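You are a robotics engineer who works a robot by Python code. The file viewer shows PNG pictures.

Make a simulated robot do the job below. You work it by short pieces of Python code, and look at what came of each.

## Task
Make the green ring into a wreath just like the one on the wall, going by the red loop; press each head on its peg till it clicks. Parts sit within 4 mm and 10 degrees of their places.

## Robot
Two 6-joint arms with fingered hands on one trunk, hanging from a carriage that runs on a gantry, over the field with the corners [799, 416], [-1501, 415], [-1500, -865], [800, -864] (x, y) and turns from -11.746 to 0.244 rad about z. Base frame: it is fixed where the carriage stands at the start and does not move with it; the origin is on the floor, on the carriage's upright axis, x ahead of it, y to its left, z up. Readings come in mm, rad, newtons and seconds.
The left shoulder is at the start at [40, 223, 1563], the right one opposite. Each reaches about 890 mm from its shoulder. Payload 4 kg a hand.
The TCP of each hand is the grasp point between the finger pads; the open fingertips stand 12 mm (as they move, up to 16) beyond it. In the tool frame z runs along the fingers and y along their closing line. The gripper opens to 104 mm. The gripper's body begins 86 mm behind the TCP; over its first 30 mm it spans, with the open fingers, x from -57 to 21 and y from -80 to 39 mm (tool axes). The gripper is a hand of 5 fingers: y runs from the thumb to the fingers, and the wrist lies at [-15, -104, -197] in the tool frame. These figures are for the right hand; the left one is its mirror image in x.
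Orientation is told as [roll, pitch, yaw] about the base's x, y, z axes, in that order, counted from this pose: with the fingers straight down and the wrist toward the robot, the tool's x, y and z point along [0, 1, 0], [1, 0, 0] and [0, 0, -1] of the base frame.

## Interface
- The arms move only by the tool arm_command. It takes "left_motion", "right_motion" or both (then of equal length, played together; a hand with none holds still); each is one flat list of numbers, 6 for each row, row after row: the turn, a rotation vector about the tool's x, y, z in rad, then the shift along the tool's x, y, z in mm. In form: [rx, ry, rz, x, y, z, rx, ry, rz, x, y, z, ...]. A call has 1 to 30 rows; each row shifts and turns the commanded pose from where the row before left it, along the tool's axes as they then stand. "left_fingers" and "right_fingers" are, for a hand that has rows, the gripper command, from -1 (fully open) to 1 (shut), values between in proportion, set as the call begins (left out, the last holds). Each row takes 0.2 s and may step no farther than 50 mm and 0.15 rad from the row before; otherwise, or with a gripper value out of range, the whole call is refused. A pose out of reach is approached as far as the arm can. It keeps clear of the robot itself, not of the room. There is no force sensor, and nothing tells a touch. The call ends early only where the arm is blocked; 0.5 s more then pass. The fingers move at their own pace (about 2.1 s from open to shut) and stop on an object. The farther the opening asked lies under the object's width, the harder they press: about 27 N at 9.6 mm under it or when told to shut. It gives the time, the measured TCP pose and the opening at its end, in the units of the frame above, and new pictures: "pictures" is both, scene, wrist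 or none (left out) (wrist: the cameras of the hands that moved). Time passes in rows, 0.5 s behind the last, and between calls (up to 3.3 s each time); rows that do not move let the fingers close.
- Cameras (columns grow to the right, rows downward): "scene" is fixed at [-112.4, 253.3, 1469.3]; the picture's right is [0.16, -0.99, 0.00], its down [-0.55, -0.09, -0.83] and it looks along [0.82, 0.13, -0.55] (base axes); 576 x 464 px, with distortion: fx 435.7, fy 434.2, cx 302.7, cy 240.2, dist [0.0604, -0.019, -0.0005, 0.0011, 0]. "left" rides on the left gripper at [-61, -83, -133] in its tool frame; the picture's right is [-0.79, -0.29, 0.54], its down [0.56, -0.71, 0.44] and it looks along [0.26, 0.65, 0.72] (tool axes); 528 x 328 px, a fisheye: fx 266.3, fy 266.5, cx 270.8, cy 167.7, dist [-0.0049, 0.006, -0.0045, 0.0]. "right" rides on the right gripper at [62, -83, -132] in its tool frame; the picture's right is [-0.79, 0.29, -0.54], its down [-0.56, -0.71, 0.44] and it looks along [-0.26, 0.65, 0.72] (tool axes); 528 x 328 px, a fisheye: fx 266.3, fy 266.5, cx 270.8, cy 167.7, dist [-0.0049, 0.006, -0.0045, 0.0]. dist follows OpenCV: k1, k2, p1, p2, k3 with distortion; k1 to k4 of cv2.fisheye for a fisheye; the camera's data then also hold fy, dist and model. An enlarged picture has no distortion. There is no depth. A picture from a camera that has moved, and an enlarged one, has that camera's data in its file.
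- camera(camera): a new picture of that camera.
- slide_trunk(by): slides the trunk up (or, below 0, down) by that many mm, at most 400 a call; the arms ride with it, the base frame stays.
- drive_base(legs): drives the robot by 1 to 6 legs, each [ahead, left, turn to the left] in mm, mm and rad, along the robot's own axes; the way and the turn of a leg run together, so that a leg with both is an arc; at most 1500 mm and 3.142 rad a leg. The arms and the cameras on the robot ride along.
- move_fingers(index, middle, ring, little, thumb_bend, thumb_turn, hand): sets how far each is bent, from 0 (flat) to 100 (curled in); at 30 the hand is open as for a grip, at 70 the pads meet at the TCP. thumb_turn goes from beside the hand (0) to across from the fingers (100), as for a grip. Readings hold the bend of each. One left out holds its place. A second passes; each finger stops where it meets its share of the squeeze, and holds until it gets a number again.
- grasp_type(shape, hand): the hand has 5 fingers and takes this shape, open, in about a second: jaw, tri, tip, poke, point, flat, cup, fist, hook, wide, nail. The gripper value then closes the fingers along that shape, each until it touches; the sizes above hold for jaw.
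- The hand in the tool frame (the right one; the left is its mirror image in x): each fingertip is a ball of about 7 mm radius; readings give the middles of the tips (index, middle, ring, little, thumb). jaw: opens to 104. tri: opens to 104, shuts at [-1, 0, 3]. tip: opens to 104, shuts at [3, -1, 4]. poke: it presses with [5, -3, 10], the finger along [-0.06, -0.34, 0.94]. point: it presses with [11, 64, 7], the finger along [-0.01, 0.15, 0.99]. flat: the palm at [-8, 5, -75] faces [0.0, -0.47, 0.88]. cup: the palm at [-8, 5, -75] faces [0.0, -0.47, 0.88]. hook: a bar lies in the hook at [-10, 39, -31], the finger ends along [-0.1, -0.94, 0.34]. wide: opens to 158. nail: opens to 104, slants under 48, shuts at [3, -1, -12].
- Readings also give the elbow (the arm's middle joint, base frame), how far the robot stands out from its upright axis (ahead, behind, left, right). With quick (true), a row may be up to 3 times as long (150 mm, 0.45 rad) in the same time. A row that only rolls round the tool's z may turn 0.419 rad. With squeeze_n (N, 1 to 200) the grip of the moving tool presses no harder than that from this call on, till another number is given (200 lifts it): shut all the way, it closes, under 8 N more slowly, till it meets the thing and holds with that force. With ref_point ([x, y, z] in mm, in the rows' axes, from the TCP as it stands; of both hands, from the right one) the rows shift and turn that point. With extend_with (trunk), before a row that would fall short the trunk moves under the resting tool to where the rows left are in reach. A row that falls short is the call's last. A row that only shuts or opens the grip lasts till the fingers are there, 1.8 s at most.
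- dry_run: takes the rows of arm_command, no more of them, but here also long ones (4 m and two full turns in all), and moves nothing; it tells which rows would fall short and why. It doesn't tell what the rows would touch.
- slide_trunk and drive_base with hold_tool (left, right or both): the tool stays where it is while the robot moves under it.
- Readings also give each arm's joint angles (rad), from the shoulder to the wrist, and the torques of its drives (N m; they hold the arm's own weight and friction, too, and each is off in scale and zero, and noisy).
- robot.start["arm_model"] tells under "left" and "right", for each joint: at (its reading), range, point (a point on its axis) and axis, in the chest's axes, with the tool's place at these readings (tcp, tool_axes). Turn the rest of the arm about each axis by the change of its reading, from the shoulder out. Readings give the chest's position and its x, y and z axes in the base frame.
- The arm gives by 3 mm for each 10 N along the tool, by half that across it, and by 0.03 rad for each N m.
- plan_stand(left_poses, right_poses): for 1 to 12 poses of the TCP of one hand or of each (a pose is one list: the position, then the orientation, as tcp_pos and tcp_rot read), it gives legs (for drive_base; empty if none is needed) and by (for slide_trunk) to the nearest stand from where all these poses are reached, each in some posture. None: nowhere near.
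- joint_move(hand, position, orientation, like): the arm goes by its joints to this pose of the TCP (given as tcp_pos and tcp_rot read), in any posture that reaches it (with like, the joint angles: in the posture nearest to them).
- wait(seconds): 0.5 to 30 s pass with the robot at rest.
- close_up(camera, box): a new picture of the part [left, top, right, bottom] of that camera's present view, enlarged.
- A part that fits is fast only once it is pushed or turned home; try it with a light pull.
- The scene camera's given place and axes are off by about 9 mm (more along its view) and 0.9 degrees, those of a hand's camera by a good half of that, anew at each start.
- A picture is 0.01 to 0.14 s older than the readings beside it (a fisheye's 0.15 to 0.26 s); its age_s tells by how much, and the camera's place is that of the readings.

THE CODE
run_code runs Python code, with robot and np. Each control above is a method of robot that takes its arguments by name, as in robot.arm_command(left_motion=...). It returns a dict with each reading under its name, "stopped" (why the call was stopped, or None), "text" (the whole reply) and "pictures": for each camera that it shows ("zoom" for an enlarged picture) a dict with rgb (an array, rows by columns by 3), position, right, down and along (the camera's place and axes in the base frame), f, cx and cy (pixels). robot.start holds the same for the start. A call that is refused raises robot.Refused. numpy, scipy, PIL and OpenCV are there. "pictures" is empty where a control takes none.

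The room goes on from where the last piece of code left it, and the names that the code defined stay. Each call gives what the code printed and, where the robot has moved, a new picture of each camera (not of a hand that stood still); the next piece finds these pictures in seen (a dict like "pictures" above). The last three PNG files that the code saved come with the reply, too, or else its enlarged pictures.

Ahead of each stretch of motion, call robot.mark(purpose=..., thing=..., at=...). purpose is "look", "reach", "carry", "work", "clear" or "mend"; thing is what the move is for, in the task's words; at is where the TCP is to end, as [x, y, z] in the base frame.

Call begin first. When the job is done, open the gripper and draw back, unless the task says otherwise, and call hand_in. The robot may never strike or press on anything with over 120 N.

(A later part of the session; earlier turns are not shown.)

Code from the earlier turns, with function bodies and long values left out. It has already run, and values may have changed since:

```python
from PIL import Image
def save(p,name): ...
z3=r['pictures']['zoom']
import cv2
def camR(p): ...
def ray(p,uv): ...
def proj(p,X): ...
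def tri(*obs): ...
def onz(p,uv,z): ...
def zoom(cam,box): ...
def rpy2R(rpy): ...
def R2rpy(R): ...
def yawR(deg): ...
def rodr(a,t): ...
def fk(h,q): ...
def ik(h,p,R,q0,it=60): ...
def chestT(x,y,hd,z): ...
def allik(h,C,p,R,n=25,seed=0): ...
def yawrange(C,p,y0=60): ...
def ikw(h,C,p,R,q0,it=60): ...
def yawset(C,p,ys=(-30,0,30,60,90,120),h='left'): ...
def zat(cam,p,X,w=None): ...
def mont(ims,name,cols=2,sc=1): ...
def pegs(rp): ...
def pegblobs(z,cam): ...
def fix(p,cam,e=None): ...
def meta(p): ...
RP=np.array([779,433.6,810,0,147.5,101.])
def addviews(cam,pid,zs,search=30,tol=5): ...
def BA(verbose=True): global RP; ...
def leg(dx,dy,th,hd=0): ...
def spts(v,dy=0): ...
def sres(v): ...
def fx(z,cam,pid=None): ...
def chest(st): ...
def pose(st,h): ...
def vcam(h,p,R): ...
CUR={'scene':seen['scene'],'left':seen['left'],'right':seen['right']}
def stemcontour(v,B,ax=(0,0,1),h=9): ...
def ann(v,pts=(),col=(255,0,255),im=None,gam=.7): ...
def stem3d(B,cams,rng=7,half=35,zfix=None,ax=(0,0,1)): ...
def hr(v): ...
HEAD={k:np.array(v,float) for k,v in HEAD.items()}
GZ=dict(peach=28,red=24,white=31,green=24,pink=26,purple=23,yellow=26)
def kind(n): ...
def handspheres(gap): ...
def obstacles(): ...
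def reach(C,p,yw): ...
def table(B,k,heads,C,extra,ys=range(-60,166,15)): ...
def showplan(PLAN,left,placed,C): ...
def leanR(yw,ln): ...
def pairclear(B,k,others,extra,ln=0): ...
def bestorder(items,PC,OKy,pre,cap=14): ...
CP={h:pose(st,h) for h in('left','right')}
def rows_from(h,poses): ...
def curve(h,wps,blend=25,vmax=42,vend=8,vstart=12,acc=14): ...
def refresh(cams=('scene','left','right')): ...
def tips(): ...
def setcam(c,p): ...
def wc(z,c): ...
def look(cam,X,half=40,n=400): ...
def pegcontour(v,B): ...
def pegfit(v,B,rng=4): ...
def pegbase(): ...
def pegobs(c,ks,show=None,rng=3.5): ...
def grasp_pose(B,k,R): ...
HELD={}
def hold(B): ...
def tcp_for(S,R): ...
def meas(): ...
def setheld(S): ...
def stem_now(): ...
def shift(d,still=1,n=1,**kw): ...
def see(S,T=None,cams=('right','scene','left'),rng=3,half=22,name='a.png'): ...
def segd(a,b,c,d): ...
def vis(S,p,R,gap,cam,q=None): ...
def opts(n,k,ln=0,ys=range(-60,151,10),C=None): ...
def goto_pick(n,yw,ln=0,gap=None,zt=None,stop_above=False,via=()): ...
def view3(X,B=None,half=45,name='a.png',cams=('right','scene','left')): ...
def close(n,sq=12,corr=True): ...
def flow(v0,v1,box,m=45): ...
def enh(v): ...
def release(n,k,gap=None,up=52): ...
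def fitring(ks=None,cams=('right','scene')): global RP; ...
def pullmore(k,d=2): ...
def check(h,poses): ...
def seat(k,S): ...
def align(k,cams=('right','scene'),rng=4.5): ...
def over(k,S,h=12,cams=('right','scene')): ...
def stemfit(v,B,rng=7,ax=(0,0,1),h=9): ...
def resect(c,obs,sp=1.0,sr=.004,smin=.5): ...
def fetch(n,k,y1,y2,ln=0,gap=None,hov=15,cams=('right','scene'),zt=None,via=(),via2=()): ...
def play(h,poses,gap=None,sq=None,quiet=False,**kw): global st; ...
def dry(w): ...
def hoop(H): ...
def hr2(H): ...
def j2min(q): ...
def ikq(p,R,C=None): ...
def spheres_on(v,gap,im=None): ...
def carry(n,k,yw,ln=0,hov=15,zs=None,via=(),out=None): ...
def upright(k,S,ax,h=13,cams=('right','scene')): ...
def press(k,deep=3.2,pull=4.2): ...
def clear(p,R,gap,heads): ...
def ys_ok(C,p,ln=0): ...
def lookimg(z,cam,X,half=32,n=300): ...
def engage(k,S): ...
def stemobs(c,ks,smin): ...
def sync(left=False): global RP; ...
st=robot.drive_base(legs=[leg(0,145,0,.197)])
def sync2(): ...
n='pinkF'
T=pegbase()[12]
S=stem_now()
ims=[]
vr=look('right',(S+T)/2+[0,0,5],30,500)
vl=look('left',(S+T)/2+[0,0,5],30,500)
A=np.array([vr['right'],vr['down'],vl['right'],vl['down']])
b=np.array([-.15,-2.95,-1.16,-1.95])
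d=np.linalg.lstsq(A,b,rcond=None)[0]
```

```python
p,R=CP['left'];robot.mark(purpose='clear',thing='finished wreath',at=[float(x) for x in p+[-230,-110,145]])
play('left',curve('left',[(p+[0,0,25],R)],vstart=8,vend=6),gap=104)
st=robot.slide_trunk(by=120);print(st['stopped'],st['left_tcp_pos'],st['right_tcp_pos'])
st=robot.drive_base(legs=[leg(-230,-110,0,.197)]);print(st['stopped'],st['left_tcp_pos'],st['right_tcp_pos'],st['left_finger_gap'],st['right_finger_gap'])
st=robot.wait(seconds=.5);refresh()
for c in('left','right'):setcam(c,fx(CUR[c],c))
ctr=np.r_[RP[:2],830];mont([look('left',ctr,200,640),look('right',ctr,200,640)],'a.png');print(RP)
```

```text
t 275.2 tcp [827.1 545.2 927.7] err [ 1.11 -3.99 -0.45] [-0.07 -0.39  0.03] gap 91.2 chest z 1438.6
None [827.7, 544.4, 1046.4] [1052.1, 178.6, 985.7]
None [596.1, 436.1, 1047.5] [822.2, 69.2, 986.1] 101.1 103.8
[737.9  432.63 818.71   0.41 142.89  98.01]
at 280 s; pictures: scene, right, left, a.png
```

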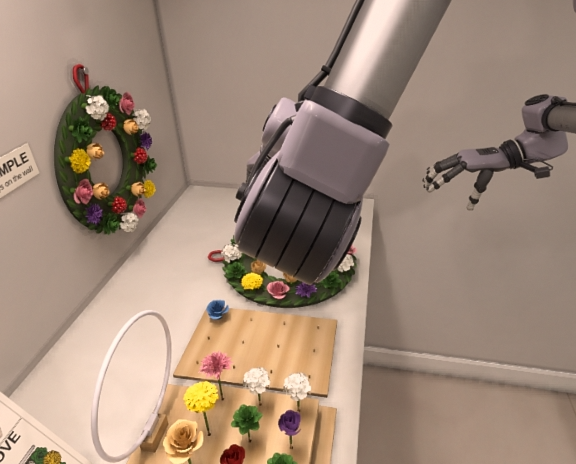

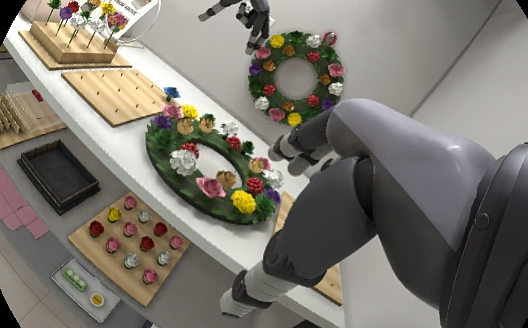

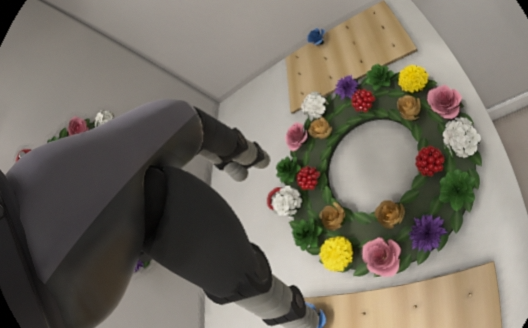

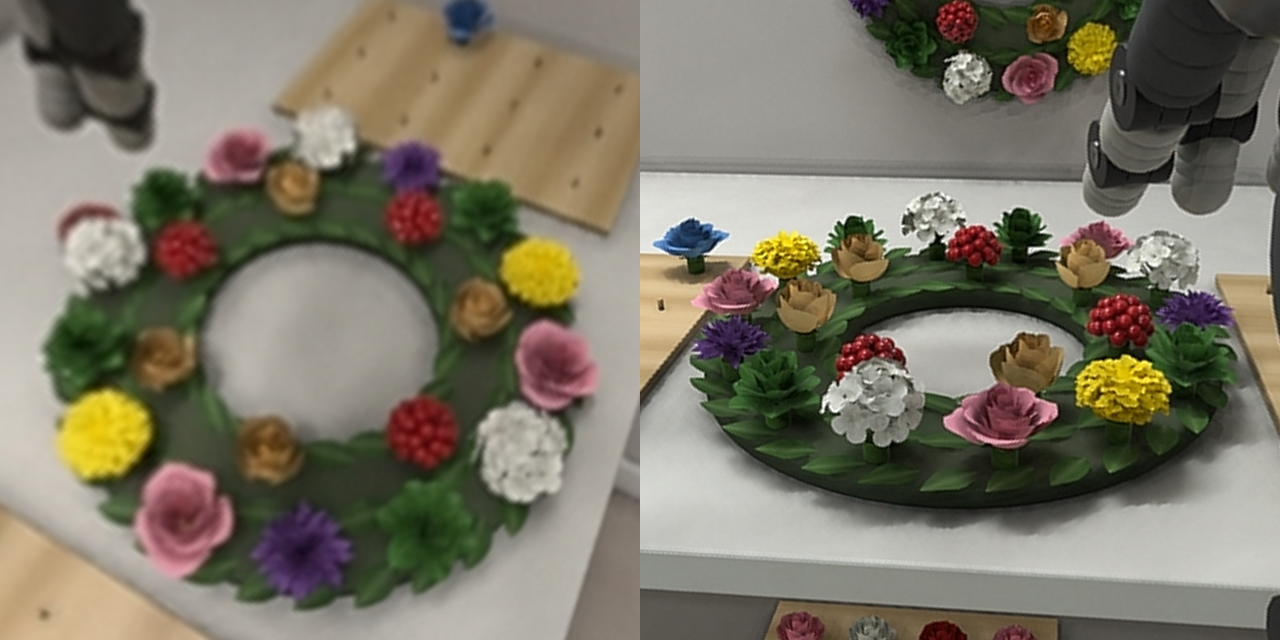

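```python
tiles=[fx(zoom('left',b),'left') for b in([255,50,385,180],[365,50,495,180],[255,160,385,290],[365,160,495,290])]
gx,gy=np.meshgrid(np.linspace(-215,215,640),np.linspace(235,-195,640));X=np.c_[RP[0]+gx.ravel(),RP[1]+gy.ravel(),np.full(gx.size,841)];top=np.zeros((640,640,3),np.uint8)
for z in tiles:
    u=proj(z,X).reshape(640,640,2).astype(np.float32);m=(u.min(2)>1)&(u[...,0]<z['rgb'].shape[1]-2)&(u[...,1]<z['rgb'].shape[0]-2);top[m]=cv2.remap(z['rgb'],u[...,0],u[...,1],cv2.INTER_LINEAR)[m]
for k,P in enumerate(pegs(RP)):cv2.circle(top,(int((P[0]-RP[0]+215)/430*639),int((235-P[1]+RP[1])/430*639)),3,(0,255,255),-1)
mont([top,look('right',[741,845,1067],215,640)],'a.png')
zn=zoom('scene',[160,280,380,464]);mont([z3,zn],'b.png')
```

```text
at 280 s; pictures: a.png, b.png
```

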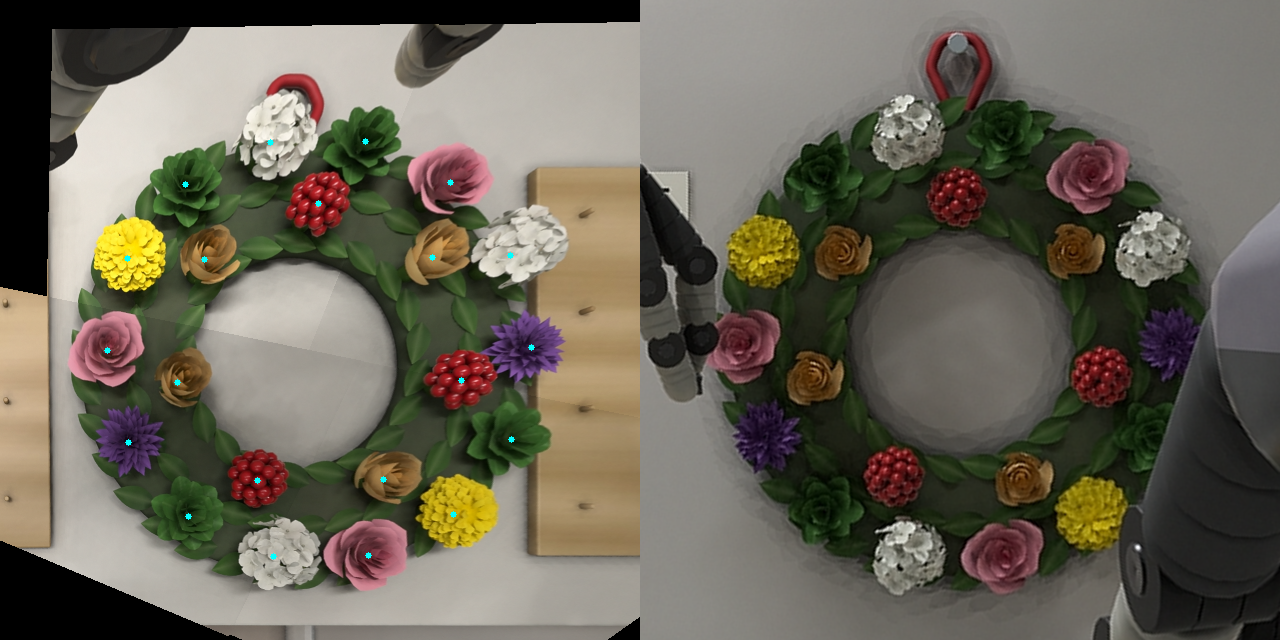

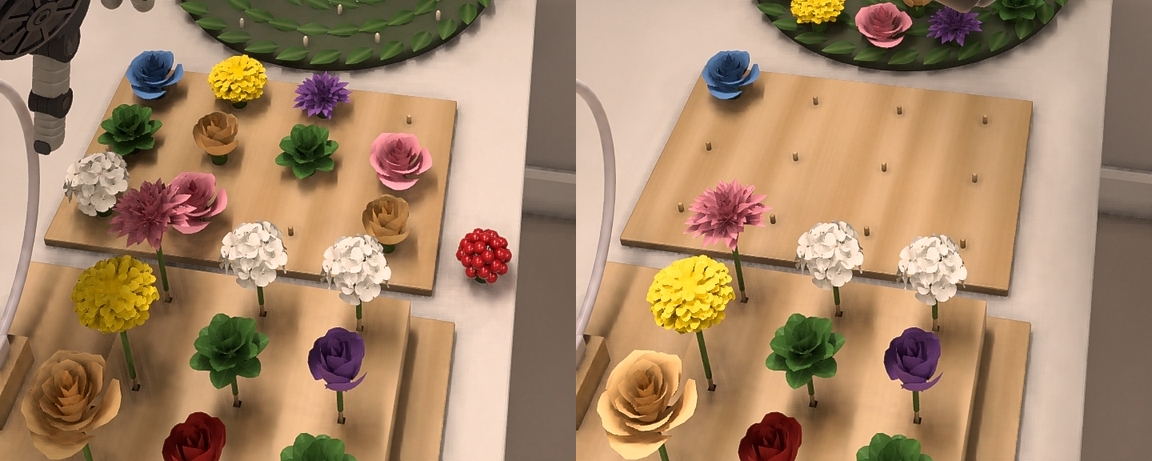

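Request:
hand_in()

```text
Handed in.
```

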